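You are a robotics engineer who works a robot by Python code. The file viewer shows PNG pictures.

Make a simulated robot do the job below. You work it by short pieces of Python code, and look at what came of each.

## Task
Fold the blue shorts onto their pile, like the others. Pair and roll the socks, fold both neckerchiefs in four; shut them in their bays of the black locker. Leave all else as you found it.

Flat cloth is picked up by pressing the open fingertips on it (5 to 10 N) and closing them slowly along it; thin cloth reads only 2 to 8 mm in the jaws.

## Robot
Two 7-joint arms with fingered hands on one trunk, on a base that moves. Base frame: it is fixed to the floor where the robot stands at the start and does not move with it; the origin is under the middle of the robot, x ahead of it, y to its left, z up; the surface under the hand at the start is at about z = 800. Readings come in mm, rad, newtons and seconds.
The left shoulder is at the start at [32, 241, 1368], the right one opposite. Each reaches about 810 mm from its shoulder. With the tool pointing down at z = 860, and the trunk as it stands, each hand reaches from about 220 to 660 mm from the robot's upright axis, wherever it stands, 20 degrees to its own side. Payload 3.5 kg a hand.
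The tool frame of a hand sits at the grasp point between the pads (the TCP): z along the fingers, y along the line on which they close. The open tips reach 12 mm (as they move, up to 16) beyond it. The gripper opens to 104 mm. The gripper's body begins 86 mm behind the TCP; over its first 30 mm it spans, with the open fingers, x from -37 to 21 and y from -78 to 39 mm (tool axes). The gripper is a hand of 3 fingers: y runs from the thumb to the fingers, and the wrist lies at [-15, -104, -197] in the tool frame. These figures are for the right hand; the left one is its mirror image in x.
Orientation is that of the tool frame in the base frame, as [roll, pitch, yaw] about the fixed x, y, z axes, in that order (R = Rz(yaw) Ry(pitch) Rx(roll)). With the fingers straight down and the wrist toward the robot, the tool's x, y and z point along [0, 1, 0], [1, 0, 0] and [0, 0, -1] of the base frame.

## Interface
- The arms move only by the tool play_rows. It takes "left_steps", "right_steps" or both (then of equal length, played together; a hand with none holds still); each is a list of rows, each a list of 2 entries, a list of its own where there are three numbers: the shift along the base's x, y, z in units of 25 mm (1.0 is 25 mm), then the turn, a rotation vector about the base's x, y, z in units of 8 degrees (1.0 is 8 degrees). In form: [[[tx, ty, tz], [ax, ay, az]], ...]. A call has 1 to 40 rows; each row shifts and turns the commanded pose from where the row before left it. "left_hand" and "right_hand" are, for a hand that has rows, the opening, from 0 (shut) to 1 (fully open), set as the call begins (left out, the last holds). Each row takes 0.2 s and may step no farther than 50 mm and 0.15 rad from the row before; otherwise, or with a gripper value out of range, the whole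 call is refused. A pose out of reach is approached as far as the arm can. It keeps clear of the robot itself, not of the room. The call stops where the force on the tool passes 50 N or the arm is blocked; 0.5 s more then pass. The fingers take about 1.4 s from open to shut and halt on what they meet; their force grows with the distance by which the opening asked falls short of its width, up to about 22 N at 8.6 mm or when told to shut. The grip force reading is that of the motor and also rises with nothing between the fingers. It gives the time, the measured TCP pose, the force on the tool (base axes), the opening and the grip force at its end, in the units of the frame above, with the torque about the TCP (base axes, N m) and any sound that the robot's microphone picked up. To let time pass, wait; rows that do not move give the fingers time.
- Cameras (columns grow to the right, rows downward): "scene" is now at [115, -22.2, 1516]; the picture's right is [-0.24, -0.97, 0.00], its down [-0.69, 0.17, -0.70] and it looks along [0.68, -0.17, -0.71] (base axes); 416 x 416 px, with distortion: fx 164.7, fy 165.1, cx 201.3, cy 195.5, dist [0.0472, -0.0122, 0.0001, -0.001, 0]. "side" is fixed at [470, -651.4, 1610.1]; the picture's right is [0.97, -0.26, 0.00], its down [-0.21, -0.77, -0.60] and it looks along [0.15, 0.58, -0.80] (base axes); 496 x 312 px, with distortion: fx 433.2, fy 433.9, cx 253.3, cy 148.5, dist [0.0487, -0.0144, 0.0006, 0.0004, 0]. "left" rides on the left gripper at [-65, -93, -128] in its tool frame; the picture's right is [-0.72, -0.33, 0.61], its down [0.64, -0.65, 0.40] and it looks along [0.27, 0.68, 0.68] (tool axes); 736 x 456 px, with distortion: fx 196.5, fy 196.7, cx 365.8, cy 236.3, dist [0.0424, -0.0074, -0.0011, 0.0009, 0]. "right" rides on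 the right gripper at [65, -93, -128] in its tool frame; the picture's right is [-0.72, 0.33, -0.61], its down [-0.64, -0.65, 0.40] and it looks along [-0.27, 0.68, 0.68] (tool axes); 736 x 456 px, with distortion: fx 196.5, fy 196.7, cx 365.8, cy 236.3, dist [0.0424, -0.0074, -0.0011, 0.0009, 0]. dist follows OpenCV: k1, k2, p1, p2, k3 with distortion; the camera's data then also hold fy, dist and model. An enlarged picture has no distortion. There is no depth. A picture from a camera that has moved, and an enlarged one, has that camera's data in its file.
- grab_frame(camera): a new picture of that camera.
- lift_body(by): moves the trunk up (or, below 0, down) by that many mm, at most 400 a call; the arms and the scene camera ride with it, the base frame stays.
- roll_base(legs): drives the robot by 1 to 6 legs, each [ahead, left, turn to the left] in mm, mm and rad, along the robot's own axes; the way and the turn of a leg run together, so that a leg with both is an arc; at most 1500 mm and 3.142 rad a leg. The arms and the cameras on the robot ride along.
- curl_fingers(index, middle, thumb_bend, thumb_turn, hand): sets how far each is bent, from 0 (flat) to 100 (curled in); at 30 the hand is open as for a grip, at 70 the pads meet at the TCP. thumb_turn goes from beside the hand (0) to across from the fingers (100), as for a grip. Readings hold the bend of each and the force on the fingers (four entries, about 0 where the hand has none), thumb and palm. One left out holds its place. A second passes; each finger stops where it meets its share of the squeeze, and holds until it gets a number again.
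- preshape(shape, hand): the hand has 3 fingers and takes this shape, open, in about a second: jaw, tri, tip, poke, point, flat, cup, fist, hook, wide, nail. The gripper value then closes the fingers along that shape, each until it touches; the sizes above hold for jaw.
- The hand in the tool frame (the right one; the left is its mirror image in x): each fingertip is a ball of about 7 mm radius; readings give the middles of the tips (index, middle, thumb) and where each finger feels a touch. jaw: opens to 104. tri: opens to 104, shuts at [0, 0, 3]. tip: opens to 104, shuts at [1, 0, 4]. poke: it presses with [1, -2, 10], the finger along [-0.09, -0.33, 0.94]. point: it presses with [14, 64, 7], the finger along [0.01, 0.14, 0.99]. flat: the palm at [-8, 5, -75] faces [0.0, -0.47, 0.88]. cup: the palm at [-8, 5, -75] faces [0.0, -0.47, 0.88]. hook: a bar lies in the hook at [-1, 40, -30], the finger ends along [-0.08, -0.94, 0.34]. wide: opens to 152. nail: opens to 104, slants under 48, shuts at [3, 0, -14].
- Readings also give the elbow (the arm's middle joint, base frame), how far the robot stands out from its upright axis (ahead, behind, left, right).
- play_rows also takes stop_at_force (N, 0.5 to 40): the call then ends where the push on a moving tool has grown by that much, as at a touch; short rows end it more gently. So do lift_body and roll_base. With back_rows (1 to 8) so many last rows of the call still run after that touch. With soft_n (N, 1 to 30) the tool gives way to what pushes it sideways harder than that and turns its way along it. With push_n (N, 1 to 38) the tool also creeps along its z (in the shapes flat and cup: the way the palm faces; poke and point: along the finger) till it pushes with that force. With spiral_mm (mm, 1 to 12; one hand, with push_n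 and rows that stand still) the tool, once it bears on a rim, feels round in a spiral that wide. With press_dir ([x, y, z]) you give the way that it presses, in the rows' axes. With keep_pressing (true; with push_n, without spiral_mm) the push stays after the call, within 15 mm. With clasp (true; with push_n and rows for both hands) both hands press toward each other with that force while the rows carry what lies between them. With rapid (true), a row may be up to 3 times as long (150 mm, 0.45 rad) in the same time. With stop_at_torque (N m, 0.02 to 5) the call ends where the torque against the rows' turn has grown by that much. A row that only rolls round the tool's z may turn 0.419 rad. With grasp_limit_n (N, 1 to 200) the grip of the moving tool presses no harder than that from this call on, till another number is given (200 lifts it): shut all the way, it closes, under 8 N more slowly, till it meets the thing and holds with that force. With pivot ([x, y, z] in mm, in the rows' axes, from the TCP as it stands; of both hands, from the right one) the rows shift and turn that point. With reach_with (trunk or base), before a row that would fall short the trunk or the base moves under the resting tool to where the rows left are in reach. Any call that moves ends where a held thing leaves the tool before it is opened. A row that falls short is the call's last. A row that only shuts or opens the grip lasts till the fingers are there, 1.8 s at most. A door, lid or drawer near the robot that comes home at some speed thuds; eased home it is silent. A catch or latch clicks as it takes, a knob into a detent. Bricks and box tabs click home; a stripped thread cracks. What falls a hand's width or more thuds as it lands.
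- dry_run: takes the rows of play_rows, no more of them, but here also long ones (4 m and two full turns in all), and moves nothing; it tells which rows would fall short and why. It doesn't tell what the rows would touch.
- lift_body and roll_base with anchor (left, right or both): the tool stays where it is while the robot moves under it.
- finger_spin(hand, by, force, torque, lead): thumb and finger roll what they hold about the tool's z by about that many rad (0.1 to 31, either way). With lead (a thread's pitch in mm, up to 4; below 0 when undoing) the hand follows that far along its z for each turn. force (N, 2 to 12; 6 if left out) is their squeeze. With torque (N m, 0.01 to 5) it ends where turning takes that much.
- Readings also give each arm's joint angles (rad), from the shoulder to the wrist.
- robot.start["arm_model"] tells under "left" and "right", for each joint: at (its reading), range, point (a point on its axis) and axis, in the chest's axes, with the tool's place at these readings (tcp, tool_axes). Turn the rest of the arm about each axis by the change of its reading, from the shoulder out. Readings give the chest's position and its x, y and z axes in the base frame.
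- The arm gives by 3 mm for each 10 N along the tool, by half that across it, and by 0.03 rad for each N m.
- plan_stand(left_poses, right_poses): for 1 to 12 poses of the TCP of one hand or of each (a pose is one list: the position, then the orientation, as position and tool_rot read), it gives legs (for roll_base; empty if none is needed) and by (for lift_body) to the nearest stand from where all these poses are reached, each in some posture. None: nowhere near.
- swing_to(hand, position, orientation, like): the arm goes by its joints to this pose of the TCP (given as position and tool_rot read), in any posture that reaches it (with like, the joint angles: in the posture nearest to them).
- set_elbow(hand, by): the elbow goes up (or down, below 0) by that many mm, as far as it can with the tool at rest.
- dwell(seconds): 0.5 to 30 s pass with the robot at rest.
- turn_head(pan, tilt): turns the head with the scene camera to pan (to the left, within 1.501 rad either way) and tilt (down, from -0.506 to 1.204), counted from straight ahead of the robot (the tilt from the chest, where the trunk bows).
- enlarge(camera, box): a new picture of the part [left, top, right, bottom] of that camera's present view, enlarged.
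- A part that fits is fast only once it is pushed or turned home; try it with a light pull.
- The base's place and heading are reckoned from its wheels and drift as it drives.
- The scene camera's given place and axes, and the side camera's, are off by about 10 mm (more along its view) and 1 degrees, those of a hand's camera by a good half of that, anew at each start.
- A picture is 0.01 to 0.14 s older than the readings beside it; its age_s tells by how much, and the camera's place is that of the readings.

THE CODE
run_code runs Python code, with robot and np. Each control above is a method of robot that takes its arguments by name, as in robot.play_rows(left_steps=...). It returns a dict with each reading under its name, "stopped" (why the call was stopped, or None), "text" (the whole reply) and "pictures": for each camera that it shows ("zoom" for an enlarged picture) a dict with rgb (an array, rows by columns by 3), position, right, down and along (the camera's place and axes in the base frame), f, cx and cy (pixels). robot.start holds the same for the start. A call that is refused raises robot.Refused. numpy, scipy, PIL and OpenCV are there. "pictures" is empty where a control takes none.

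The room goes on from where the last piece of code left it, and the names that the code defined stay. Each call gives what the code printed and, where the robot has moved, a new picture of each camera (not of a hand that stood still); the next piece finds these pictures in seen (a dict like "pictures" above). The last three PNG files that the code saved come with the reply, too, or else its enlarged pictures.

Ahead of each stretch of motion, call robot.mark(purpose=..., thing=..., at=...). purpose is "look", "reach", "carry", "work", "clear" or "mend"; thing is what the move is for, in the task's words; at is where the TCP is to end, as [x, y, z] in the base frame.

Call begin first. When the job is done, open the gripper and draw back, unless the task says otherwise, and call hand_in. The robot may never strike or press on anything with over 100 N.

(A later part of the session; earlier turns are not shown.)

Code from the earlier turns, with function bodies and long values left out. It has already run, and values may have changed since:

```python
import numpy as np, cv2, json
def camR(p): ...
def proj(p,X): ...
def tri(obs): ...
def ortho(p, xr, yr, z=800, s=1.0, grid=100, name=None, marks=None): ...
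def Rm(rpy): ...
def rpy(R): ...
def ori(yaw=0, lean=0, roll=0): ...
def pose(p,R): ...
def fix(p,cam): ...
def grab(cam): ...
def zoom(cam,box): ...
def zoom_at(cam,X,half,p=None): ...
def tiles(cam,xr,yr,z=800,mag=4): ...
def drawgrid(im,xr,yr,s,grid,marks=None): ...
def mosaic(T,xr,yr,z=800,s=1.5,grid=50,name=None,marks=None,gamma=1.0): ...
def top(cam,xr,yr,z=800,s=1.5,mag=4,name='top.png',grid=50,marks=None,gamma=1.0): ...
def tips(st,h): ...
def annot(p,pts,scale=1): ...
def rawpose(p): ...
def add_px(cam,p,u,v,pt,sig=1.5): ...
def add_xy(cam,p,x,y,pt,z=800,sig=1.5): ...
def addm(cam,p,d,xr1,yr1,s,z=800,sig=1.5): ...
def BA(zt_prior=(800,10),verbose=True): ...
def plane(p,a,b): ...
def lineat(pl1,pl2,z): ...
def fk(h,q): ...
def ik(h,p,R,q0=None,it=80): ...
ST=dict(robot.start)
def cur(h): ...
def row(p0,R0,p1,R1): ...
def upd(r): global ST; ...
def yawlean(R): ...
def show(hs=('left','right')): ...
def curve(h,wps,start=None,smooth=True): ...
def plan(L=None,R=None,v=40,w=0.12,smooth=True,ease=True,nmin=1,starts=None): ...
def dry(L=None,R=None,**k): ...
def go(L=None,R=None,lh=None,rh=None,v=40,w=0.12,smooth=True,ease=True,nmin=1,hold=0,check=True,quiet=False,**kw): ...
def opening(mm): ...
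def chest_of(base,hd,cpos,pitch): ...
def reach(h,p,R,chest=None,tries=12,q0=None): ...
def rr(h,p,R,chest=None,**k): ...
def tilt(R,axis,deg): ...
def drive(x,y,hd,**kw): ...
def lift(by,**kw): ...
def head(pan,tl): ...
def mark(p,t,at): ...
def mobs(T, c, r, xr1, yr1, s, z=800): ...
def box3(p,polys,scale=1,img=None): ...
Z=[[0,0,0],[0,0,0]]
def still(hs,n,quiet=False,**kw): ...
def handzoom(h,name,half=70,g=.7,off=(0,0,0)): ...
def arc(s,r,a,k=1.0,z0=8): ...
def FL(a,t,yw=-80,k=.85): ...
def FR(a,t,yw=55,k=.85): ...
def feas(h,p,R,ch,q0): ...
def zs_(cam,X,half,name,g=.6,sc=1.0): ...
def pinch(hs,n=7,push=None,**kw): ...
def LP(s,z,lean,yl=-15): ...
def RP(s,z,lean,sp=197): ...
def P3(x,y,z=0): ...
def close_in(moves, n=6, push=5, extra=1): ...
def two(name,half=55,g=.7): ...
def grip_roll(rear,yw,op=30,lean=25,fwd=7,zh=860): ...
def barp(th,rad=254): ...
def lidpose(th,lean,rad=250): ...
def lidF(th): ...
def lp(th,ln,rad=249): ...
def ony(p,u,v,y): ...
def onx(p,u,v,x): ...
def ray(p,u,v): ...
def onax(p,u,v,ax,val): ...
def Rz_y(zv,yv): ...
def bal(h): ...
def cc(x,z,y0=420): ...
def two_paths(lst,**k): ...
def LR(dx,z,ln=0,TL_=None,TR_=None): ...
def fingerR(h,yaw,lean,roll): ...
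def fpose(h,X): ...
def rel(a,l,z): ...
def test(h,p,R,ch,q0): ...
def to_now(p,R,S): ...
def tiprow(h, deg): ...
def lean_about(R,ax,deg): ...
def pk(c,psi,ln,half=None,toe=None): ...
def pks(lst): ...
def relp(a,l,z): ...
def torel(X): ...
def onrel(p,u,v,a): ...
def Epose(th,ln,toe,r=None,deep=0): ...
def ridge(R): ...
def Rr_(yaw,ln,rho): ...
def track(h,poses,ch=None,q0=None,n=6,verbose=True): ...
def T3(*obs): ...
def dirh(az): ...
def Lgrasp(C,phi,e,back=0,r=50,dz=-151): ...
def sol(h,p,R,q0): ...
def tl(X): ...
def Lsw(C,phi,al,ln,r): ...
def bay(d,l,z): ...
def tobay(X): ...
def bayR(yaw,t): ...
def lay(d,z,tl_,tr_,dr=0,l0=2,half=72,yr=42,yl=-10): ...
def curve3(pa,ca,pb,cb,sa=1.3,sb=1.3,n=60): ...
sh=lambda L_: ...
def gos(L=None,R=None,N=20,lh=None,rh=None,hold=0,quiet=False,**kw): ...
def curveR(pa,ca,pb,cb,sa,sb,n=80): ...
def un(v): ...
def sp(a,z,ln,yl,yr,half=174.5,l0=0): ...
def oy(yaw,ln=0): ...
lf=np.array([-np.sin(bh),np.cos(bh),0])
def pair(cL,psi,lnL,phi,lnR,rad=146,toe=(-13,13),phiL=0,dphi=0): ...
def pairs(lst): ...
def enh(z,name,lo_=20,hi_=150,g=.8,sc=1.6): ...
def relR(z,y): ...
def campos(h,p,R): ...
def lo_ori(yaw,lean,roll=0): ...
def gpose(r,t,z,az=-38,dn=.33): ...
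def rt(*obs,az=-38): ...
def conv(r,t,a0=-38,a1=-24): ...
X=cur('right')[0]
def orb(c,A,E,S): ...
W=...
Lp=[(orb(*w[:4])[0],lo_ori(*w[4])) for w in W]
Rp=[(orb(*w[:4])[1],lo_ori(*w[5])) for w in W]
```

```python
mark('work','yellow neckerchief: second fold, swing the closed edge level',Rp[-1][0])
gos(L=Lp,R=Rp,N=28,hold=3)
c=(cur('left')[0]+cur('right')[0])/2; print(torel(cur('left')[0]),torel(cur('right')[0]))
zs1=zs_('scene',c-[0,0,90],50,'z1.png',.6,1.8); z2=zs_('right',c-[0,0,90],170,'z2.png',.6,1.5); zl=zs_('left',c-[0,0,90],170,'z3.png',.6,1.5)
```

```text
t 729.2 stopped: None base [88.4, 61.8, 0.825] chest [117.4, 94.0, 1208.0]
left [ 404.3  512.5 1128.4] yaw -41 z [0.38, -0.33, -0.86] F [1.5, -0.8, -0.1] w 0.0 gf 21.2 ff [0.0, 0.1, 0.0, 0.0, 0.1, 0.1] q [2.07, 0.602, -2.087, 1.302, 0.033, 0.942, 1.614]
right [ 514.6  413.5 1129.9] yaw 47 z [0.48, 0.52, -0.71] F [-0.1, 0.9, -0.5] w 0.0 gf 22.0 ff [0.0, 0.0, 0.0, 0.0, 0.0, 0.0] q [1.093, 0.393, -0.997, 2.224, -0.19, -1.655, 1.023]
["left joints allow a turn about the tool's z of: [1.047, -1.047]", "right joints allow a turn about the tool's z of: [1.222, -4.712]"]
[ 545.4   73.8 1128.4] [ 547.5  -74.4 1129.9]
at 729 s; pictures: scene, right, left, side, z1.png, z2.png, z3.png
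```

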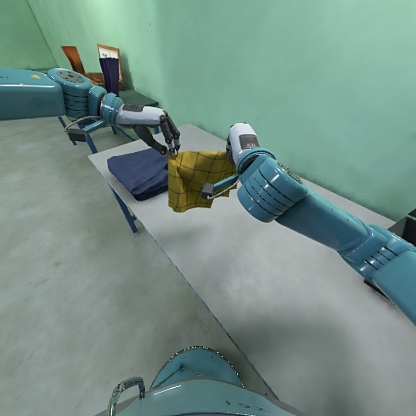

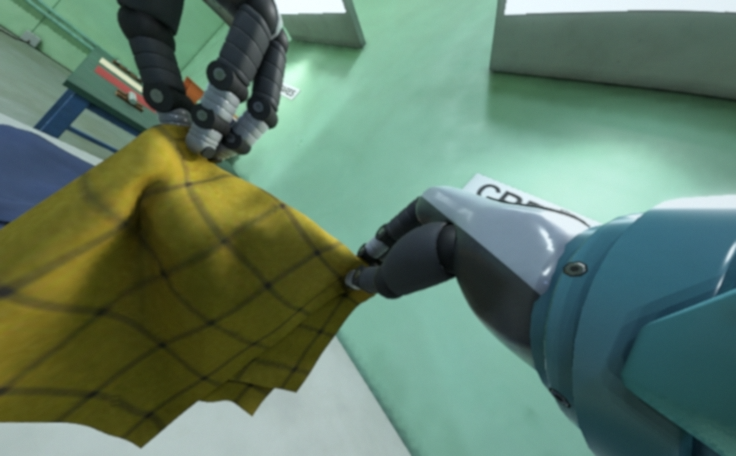

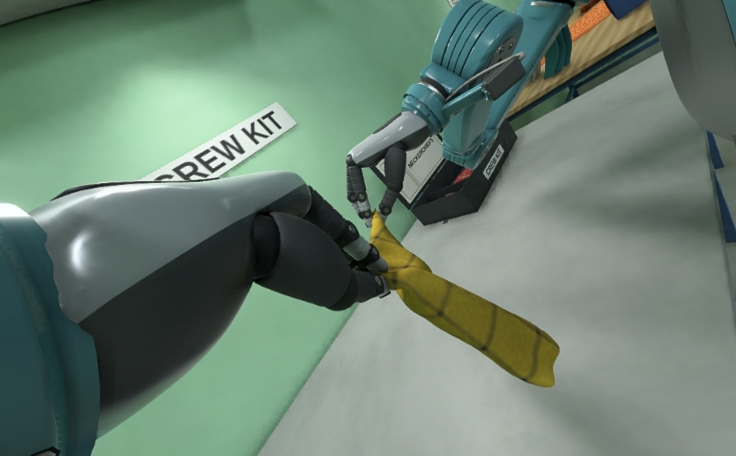

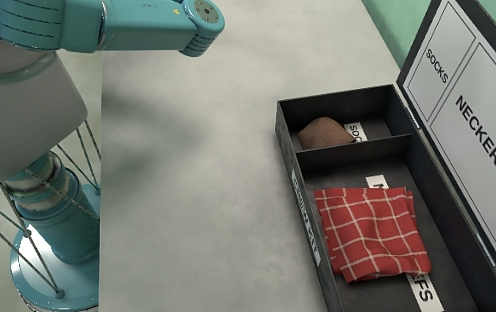

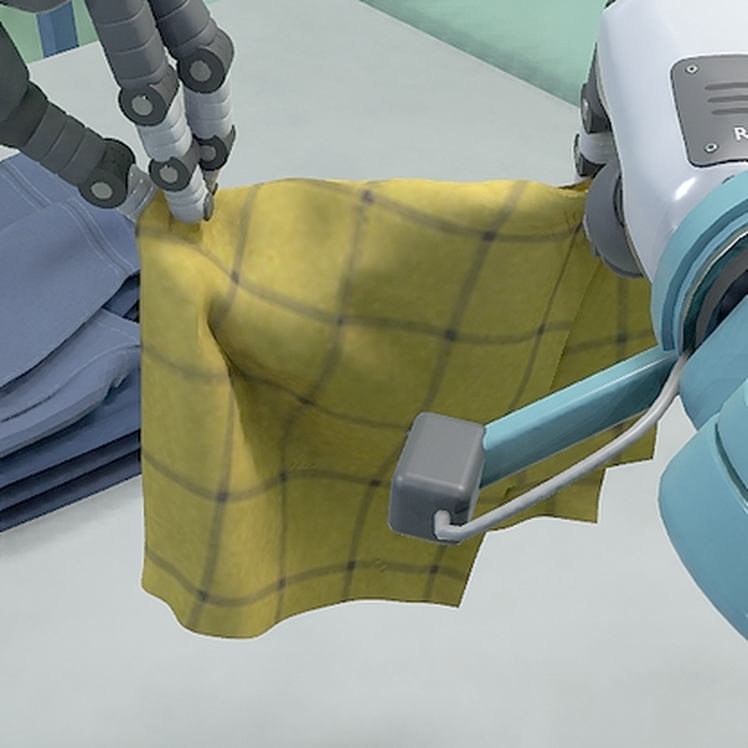

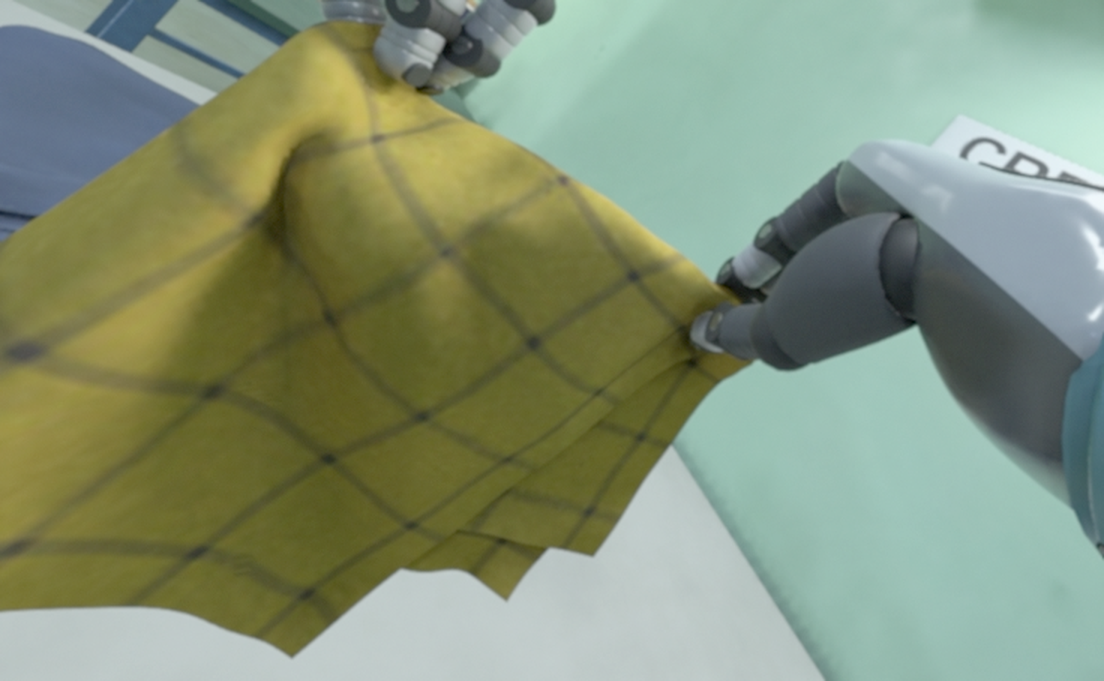

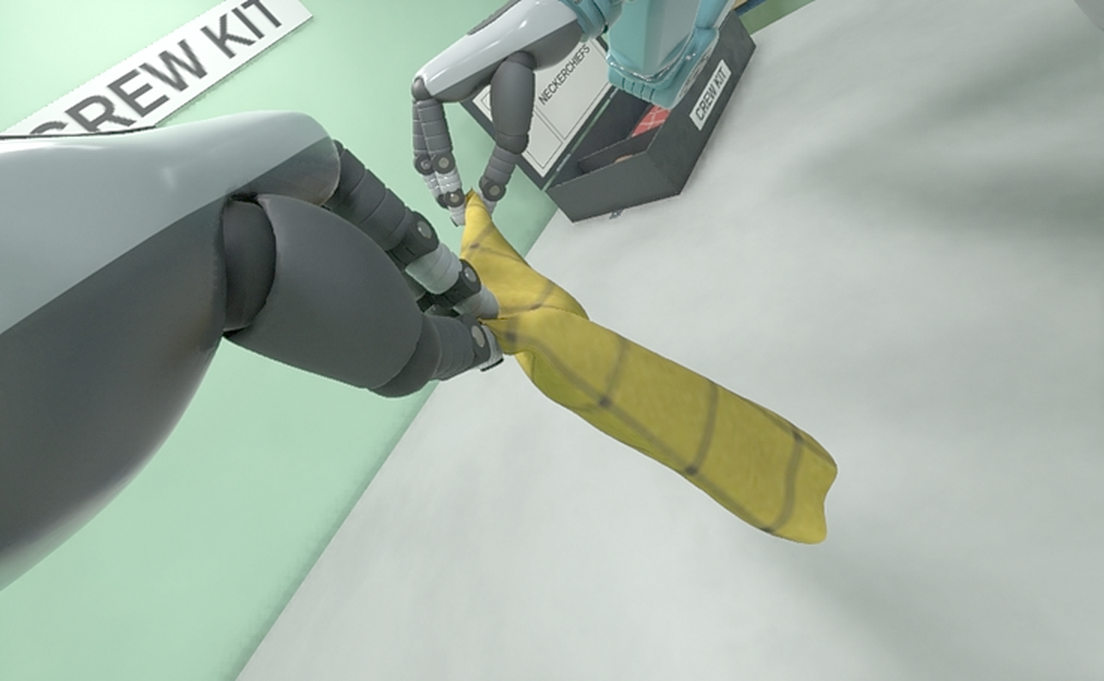

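```python
for n,a,b in (('c1',(460,605),(293,656)),('c2',(600,521),(508,599)),('c3',(655,457),(594,554)),('node l',(203,596),(15,548)),('node',(222,496),(22,352)),('node',(340,321),(447,253)),('node',(488,236),(633,276)),('node',(368,197),(563,180)),('node',(235,275),(377,138)),('node',(436,568),(306,594))):
    print(n,T3((zs1,a[0]/1.8,a[1]/1.8),(z2,b[0]/1.5,b[1]/1.5)))
zr=zoom('right',[120,270,380,456]); enh(zr,'z1.png',10,120,sc=1.8)
zz=zoom('scene',[160,140,240,220]); enh(zz,'z2.png',10,190,sc=2.2)
```

```text
c1 (array([570., -41., 872.]), [3.9, 3.9])
c2 (array([ 614., -120.,  890.]), [1.3, 1.3])
c3 (array([ 593., -133.,  958.]), [3.5, 3.5])
node l (array([593.,  85., 847.]), [4.9, 4.9])
node (array([ 481.,   54., 1039.]), [3.5, 3.5])
node (array([ 494.,   11., 1102.]), [0.3, 0.3])
node (array([ 519.,  -34., 1120.]), [3.6, 3.6])
node (array([ 522.,    4., 1131.]), [2.1, 2.1])
node (array([ 510.,   46., 1109.]), [0.2, 0.2])
node (array([571., -28., 899.]), [4.5, 4.5])
at 729 s; pictures: z1.png, z2.png
```

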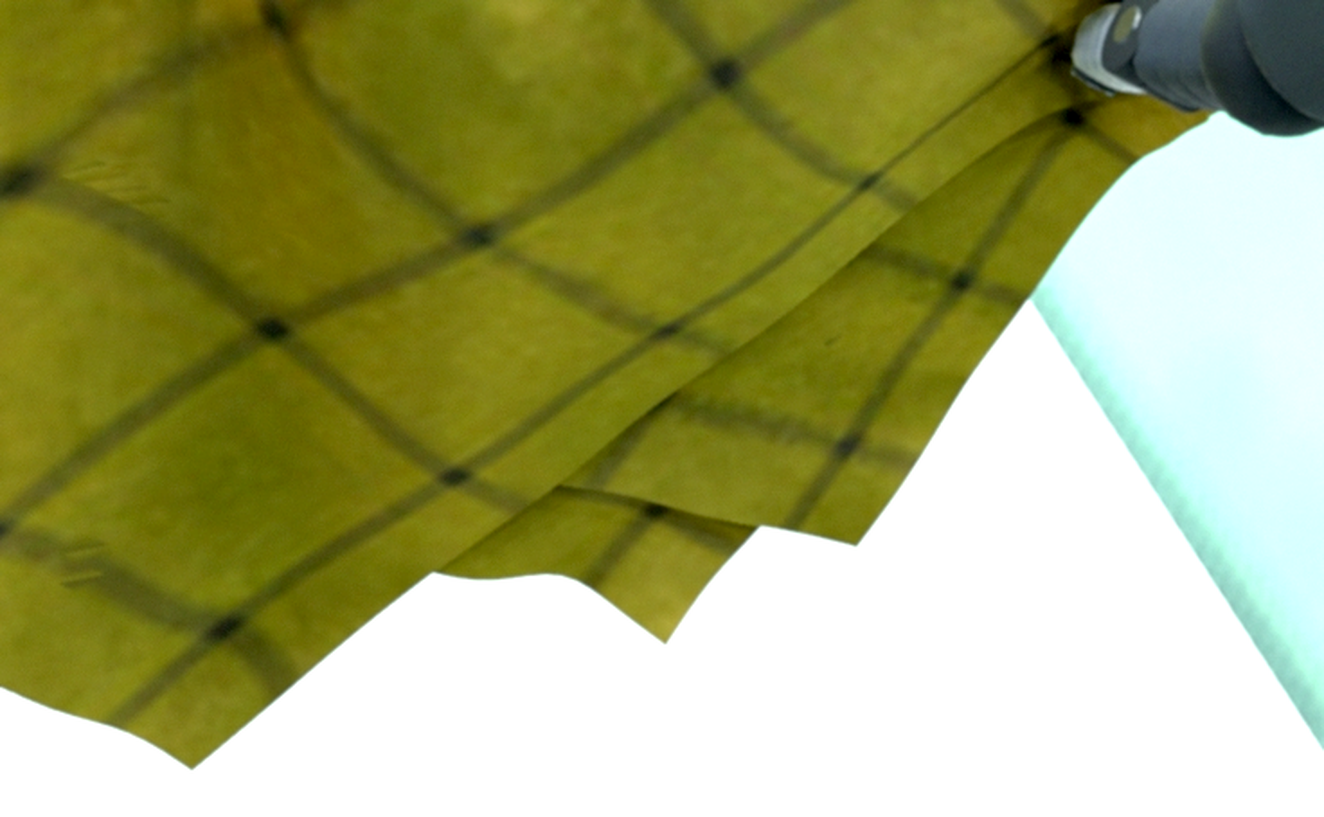

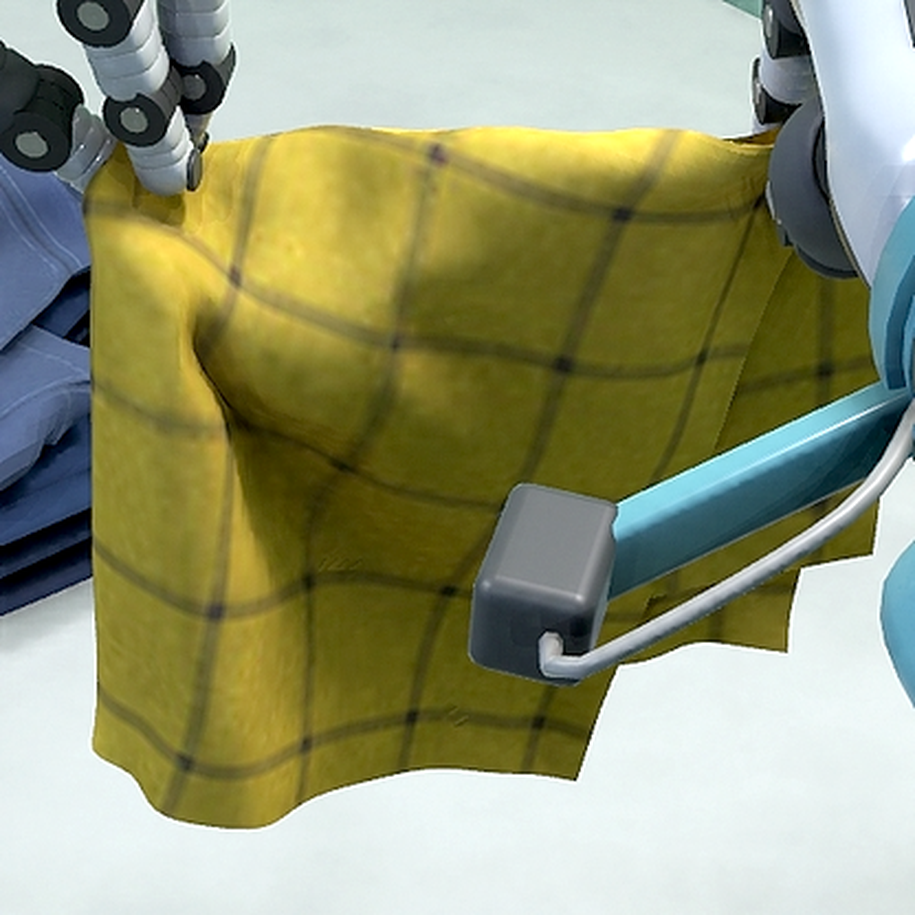

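```python
for n,b in (('c1',(293,656)),('c2',(508,599)),('c3',(594,554))): print(n,onrel(z2,b[0]/1.5,b[1]/1.5,540).round())
cR=np.array([565,-55,1140.])
def orbL(c,E,S,A=90):
    A,E=np.radians(A),np.radians(E); return relp(*(np.array(c)+S*np.array([np.cos(A)*np.cos(E),np.sin(A)*np.cos(E),np.sin(E)])))
Lp=[(orbL((556,-65,1135),-24,147),lo_ori(-88,38,0)),(orbL(cR,-48,146),lo_ori(-85,48,0))]
Rp=[(relp(556,-65,1135),lo_ori(4,45,0)),(relp(*cR),lo_ori(8,45,0))]
q=track('left',Lp); track('right',Rp)
Lq=[Lp[-1],(orbL(cR,-48,146)+lf*40+[0,0,25],lo_ori(-80,50,0)),(relp(565,125,1040),lo_ori(-35,25,-45)),(relp(565,115,1025),lo_ori(-6,6,-62)),(relp(565,30,1000),lo_ori(-6,6,-62))]
track('left',Lq,q0=q)
```

```text
c1 [540. -33. 916.]
c2 [540. -85. 975.]
c3 [ 540. -102. 1010.]
   l err 0 [1.86, 0.62, -2.0, 1.25, 0.11, 0.93, 1.42] marg 0.57 j3 elbow [321, 396, 1235]
   l err 0 [1.62, 0.58, -1.86, 1.19, 0.23, 0.9, 1.21] marg 0.70 j3 elbow [328, 385, 1176]
   r err 0 [1.11, 0.4, -0.98, 2.2, -0.13, -1.57, 1.01] marg 0.32 j4 elbow [312, -335, 1060]
   r err 0 [1.13, 0.41, -0.96, 2.16, -0.06, -1.48, 0.99] marg 0.35 j4 elbow [314, -338, 1065]
   l err 0 [1.62, 0.58, -1.86, 1.19, 0.23, 0.9, 1.21] marg 0.70 j3 elbow [328, 385, 1176]
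   l err 0 [1.65, 0.73, -1.84, 1.32, 0.25, 0.84, 1.2] marg 0.72 j3 elbow [304, 423, 1186]
   l err 0 [1.94, 0.88, -2.2, 1.67, 0.49, 0.26, 1.95] marg 0.37 j3 elbow [270, 459, 1241]
   l err 0 [1.75, 0.93, -1.99, 1.76, 0.7, 0.05, 2.04] marg 0.57 j3 elbow [263, 468, 1204]
   l err 0 [1.41, 0.76, -1.62, 1.74, 0.57, -0.2, 2.01] marg 0.78 j4 elbow [291, 428, 1137]
at 729 s; pictures: none, as the robot has not moved
```

```python
mark('mend','yellow neckerchief: re-grip the twisted centre corner',Lp[-1][0])
gos(L=Lp,R=Rp,N=12,quiet=True)
r=upd(robot.play_rows(left_steps=[Z]*2,left_hand=opening(50)))
mark('mend','yellow neckerchief: re-grip the twisted centre corner',Lq[3][0])
gos(L=Lq[1:4],N=18,lh=opening(80),hold=3); show(['right'])
c=cur('right')[0]
zs1=zs_('scene',c-[0,0,130]+lf*30,55,'z1.png',.6,1.8); z2=zs_('right',c-[0,0,90]+lf*40,150,'z2.png',.6,1.5); zl=zs_('left',c-[0,0,140]+lf*40,130,'z3.png',.6,1.7)
```

```text
t 738.2 stopped: None base [88.4, 61.8, 0.825] chest [117.4, 94.0, 1207.9]
left [ 386.1  556.3 1024.2] yaw 46 z [0.65, -0.59, -0.47] F [-1.2, 0.2, -0.3] w 77.5 gf 0.0 ff [0.0, 0.0, 0.1, 0.0, 0.0, 0.0] q [1.751, 0.923, -2.007, 1.744, 0.677, 0.063, 2.061]
["left joints allow a turn about the tool's z of: [1.745, -0.524]"]
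t 738.2 stopped: None base [88.4, 61.8, 0.825] chest [117.4, 94.0, 1207.9]
right [ 513.2  440.3 1141. ] yaw 55 z [0.41, 0.58, -0.7] F [0.2, 0.5, -0.6] w 0.0 gf 21.8 ff [0.1, 0.1, 0.1, 0.0, 0.0, 0.1] q [1.121, 0.407, -0.955, 2.157, -0.068, -1.473, 0.979]
["left joints allow a turn about the tool's z of: [1.745, -0.524]"]
at 739 s; pictures: scene, right, left, side, z1.png, z2.png, z3.png
```

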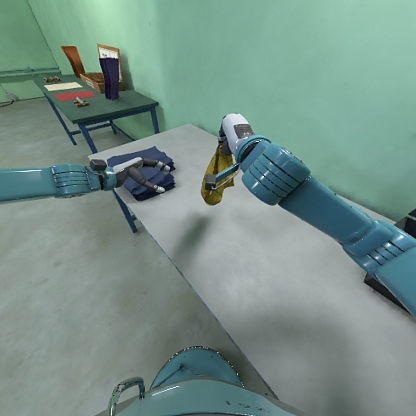

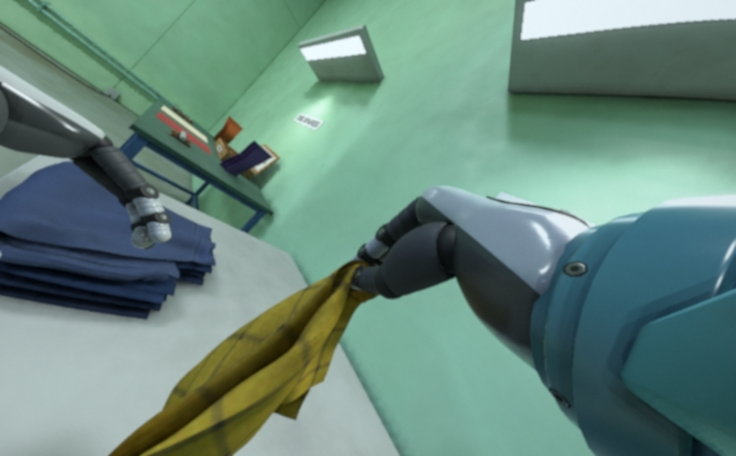

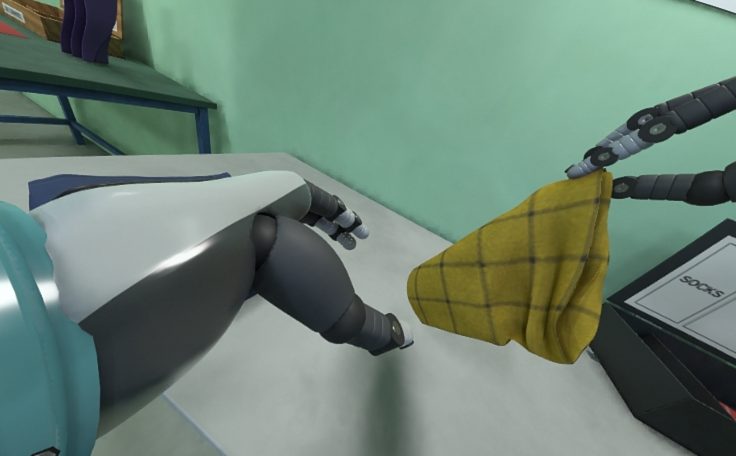

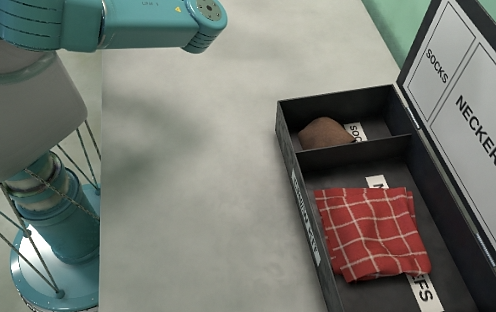

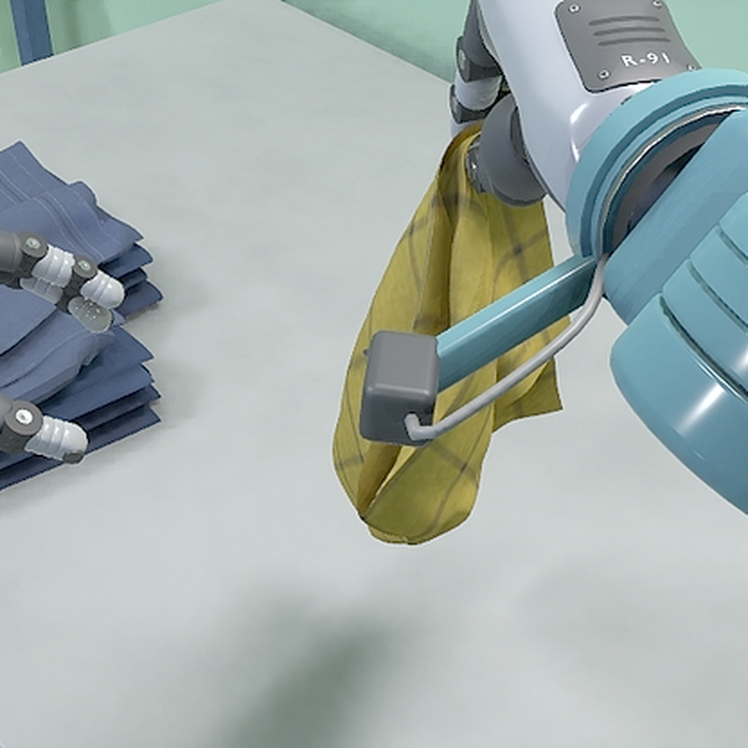

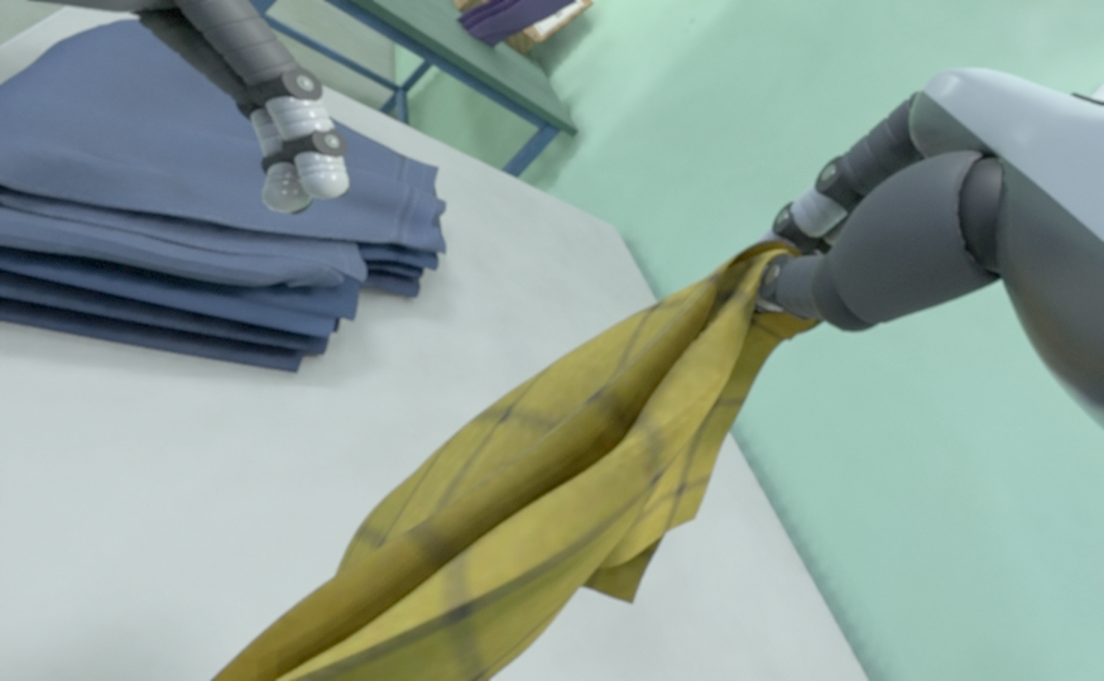

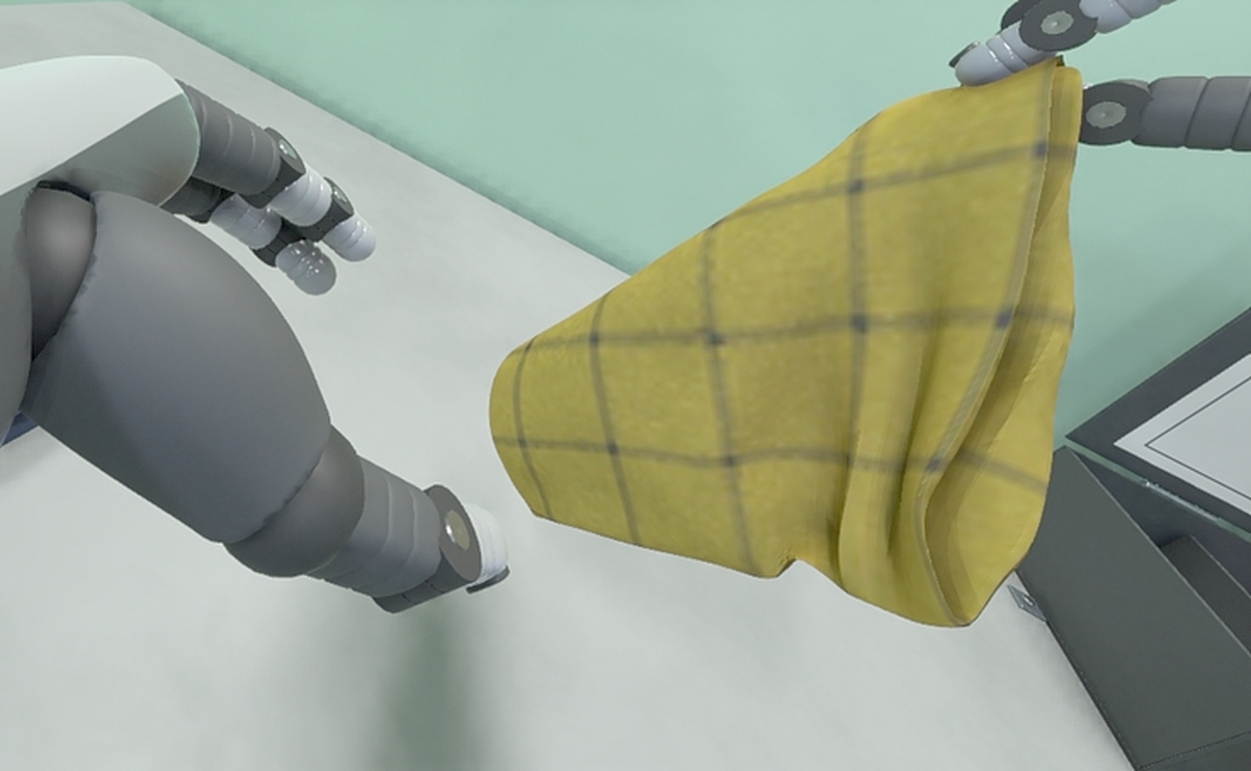

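```python
print('TCP',torel(cur('right')[0]))
print('C',T3((zs1,362/1.8,518/1.8),(zl,965/1.7,625/1.7)))
print('n1',T3((z2,600/1.5,398/1.5),(zl,1005/1.7,320/1.7)),T3((z2,722/1.5,297/1.5),(zl,1042/1.7,148/1.7)),T3((z2,420/1.5,530/1.5),(zl,935/1.7,465/1.7)))
print('far face nodes',T3((z2,505/1.5,415/1.5),(zl,860/1.7,322/1.7)),T3((z2,652/1.5,308/1.5),(zl,855/1.7,185/1.7)),T3((z2,365/1.5,530/1.5),(zl,730/1.7,460/1.7)),T3((z2,365/1.5,530/1.5),(zl,713/1.7,340/1.7)))
zz=zoom('left',[490,280,620,375]); enh(zz,'z1.png',10,170,sc=1.8)
zz2=zoom('scene',[195,170,240,215]); enh(zz2,'z2.png',10,190,sc=2.2)
```

```text
TCP [ 566.3  -55.2 1141. ]
C (array([ 467.,  -18., 1022.]), [2.7, 2.7])
n1 (array([ 515.,  -31., 1087.]), [0.5, 0.5]) (array([ 540.,  -42., 1124.]), [3.4, 3.4]) (array([ 498.,  -19., 1050.]), [0.2, 0.2])
far face nodes (array([ 530.,  -16., 1064.]), [6.0, 6.0]) (array([ 565.,  -30., 1096.]), [2.0, 2.0]) (array([ 528.,   -9., 1011.]), [0.8, 0.8]) (array([ 542.,   -8., 1024.]), [20.5, 20.5])
at 739 s; pictures: z1.png, z2.png
```

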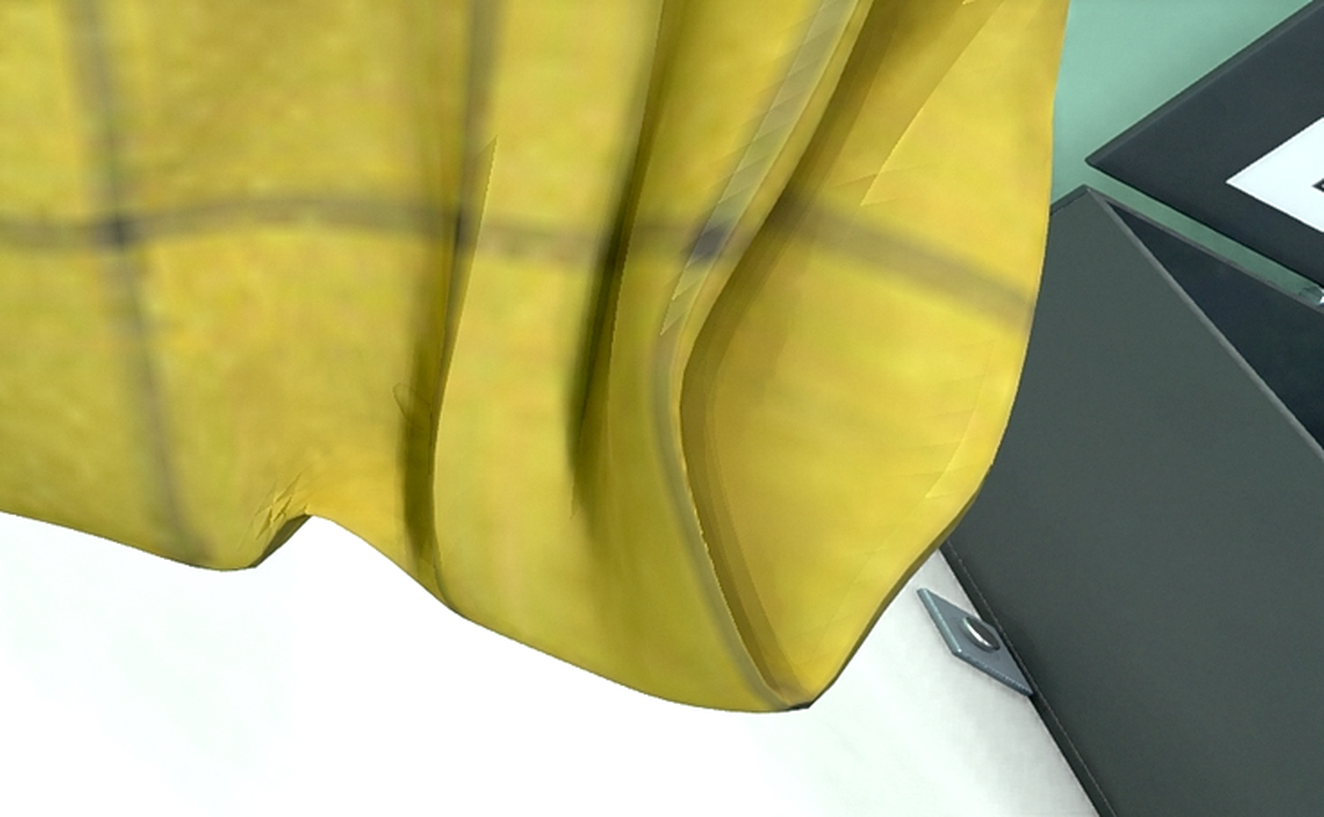

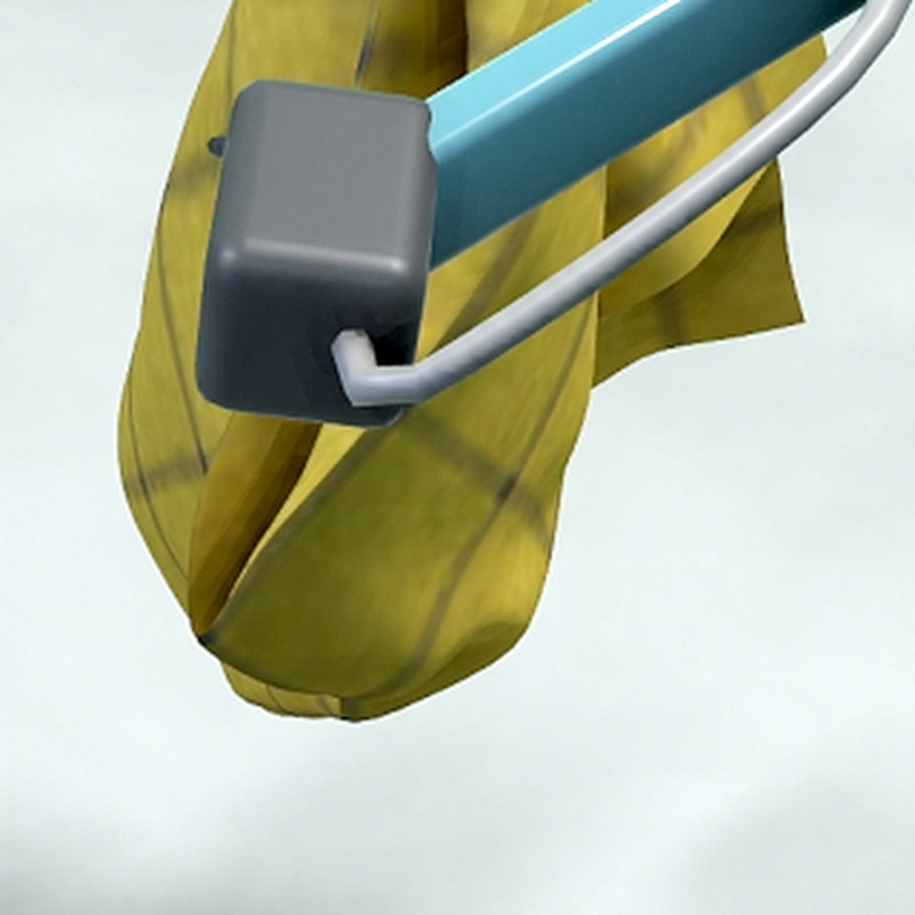

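```python
Rp=[(relp(615,-55,1140),lo_ori(-25,43,0))]; track('right',Rp)
Lp=[(relp(530,110,1040),lo_ori(15,3,-62)),(relp(520,75,1048),lo_ori(33,0,-62))]; track('left',Lp+[(relp(568,8,1022),lo_ori(33,0,-62))])
mark('mend','yellow neckerchief: re-grip the centre corner',Lp[-1][0])
gos(L=Lp,R=Rp,N=12,hold=4)
X=relp(555,25,1025)
zs1=zs_('scene',X,32,'z1.png',.6,1.8); z2=zs_('right',X,110,'z2.png',.6,1.5); zl=zs_('left',X,80,'z3.png',.6,1.7)
```

```text
r err 0 [1.27, 0.02, -1.05, 1.63, -0.41, -1.87, 1.11] marg 0.14 j6 elbow [345, -222, 1093]
   l err 0 [1.25, 1.04, -1.37, 2.16, 0.31, -0.64, 2.33] marg 0.35 j4 elbow [224, 487, 1133]
   l err 0 [1.19, 0.81, -1.32, 2.3, 0.12, -1.22, 2.53] marg 0.22 j4 elbow [265, 440, 1101]
   l err 0 [1.2, 0.54, -1.36, 2.0, 0.06, -1.19, 2.53] marg 0.47 j7 elbow [305, 371, 1080]
t 742.0 stopped: None base [88.4, 61.8, 0.825] chest [116.2, 93.0, 1209.8]
left [ 388.8  495.1 1046.5] yaw 80 z [0.87, -0.15, -0.46] F [0.1, 0.9, -0.8] w 77.5 gf 0.1 ff [0.0, 0.0, 0.0, 0.1, 0.0, 0.1] q [1.145, 0.792, -1.281, 2.286, 0.106, -1.222, 2.505]
right [ 546.4  474.7 1139.1] yaw 22 z [0.63, 0.26, -0.73] F [0.9, -0.2, 0.2] w 0.0 gf 21.6 ff [0.0, 0.0, 0.1, 0.0, 0.1, 0.0] q [1.264, 0.031, -1.051, 1.641, -0.412, -1.868, 1.114]
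["left joints allow a turn about the tool's z of: [1.222, -1.396]", "right joints allow a turn about the tool's z of: [0.873, -3.316]"]
at 743 s; pictures: scene, right, left, side, z1.png, z2.png, z3.png
```

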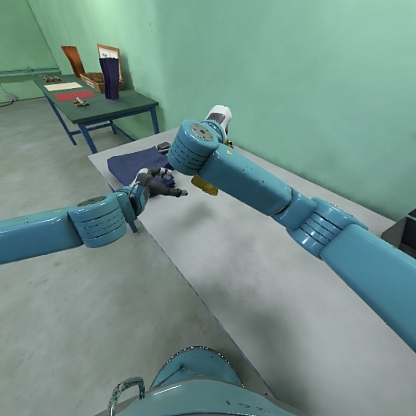

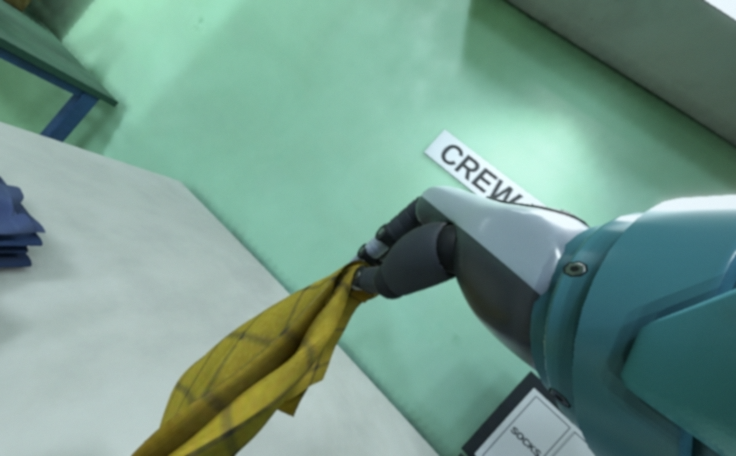

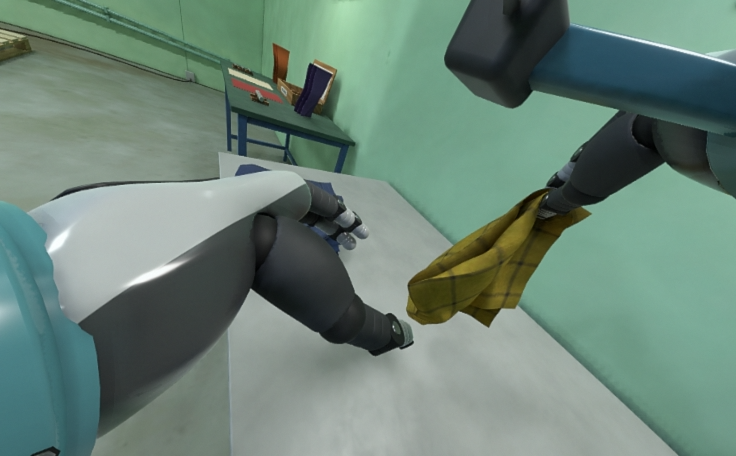

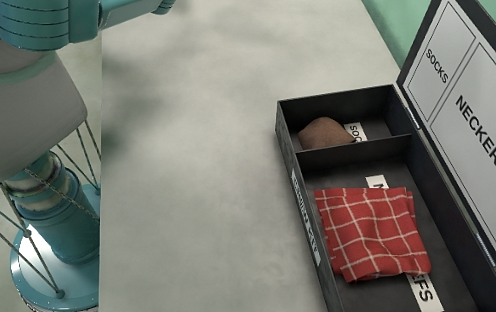

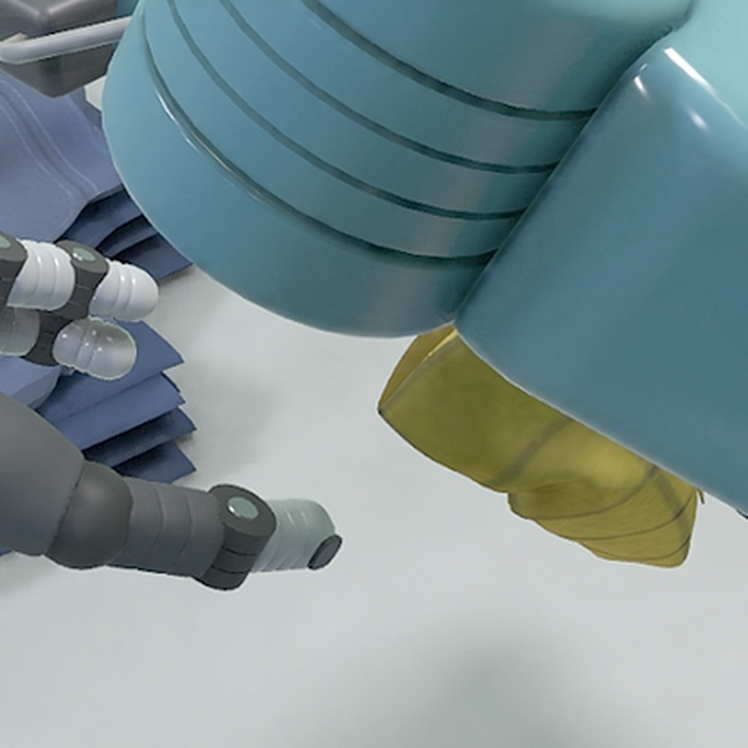

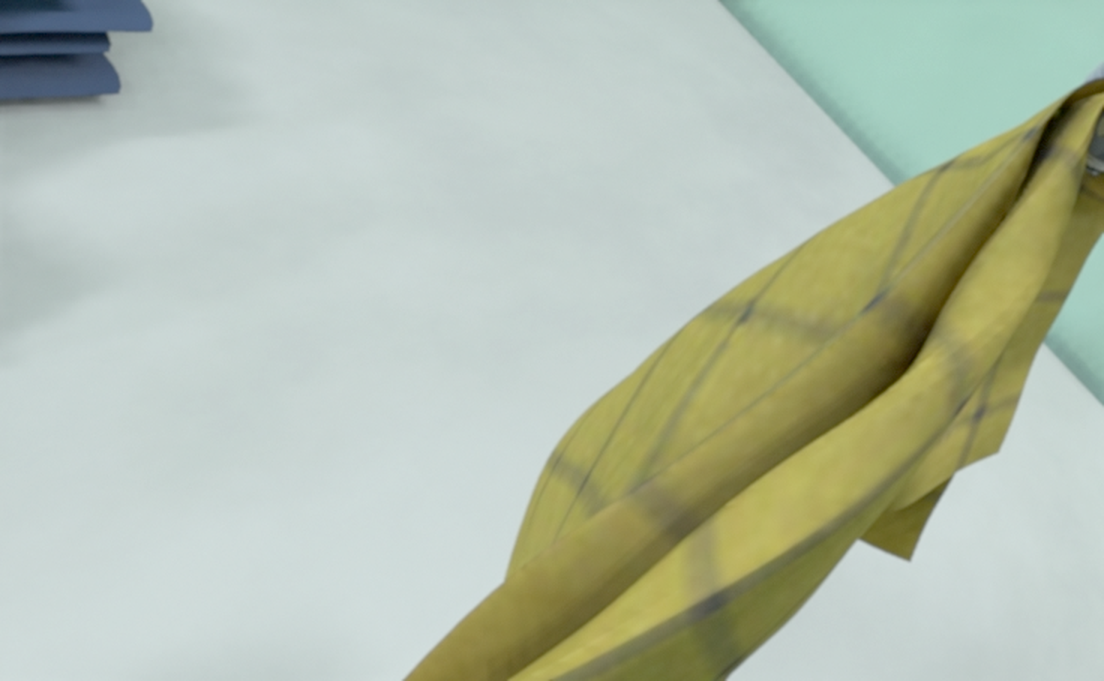

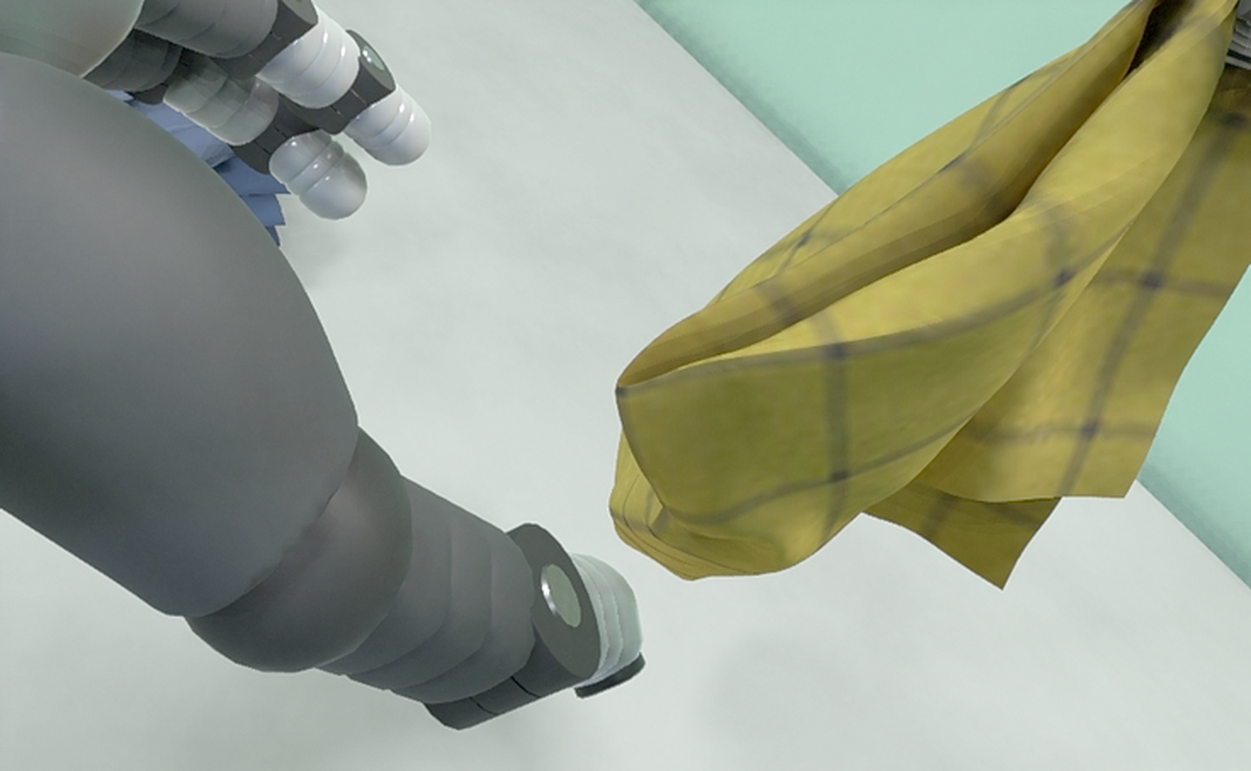

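```python
print('C',T3((zs1,379/1.8,410/1.8),(zl,620/1.7,391/1.7)))
print('near closed n1',T3((z2,712/1.5,602/1.5),(zl,835/1.7,352/1.7)))
print('far closed n1',T3((z2,640/1.5,492/1.5),(zl,765/1.7,283/1.7)))
print('M edge n1',T3((zs1,508/1.8,482/1.8),(zl,680/1.7,518/1.7)))
print('node11',T3((zs1,570/1.8,412/1.8),(zl,840/1.7,475/1.7)))
print('cams',campos('left',*cur('left')),campos('right',*cur('right')),torel(cur('left')[0]))
print('wrists',torel(cur('right')[0]+cur('right')[1]@[-15,-104,-197]),torel(cur('left')[0]+cur('left')[1]@[15,-104,-197]))
```

```text
C (array([ 561.,   24., 1013.]), [3.9, 3.9])
near closed n1 (array([ 549.,    3., 1058.]), [0.5, 0.5])
far closed n1 (array([ 567.,   12., 1054.]), [0.4, 0.4])
M edge n1 (array([570., -12., 977.]), [2.5, 2.5])
node11 (array([ 559.,  -27., 1016.]), [5.4, 5.4])
cams [ 398.4   92.2 1163.1] [ 500.8   68.3 1169.3] [ 522.1   73.4 1046.5]
wrists [ 416.9   19.  1212. ] [ 335.8  168.8 1124.3]
at 743 s; pictures: none, as the robot has not moved
```

```python
Rg=lo_ori(18,0,-83)
Lp=[(relp(548,42,1028),lo_ori(21,0,-80)),(relp(562,2,1023),Rg)]; track('left',Lp)
print([np.linalg.norm(campos('left',*x)-campos('right',*cur('right'))) for x in Lp])
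mark('mend','yellow neckerchief: re-grip the centre corner',Lp[-1][0])
gos(L=Lp,N=9,hold=2,lh=opening(70))
X=cur('left')[0]
zs1=zs_('scene',X,28,'z1.png',.6,1.8); zl=zs_('left',X,70,'z3.png',.6,1.7)
```

```text
l err 0 [0.93, 0.76, -1.2, 2.01, -0.25, -0.6, 2.75] marg 0.26 j7 elbow [238, 430, 1050]
   l err 0 [0.92, 0.62, -1.19, 1.87, -0.31, -0.52, 2.77] marg 0.23 j7 elbow [254, 396, 1032]
[np.float64(108.66825850040385), np.float64(93.89359425025029)]
t 745.4 stopped: None base [88.4, 61.8, 0.825] chest [116.3, 93.1, 1209.3]
left [ 465.5  476.  1024.1] yaw 65 z [0.9, -0.42, -0.13] F [0.0, 0.6, -0.2] w 70.3 gf 0.1 ff [0.0, 0.1, 0.0, 0.1, 0.1, 0.0] q [0.817, 0.586, -1.051, 1.888, -0.182, -0.51, 2.553]
["left joints allow a turn about the tool's z of: [5.934, -2.967]"]
at 746 s; pictures: scene, left, side, z1.png, z3.png
```

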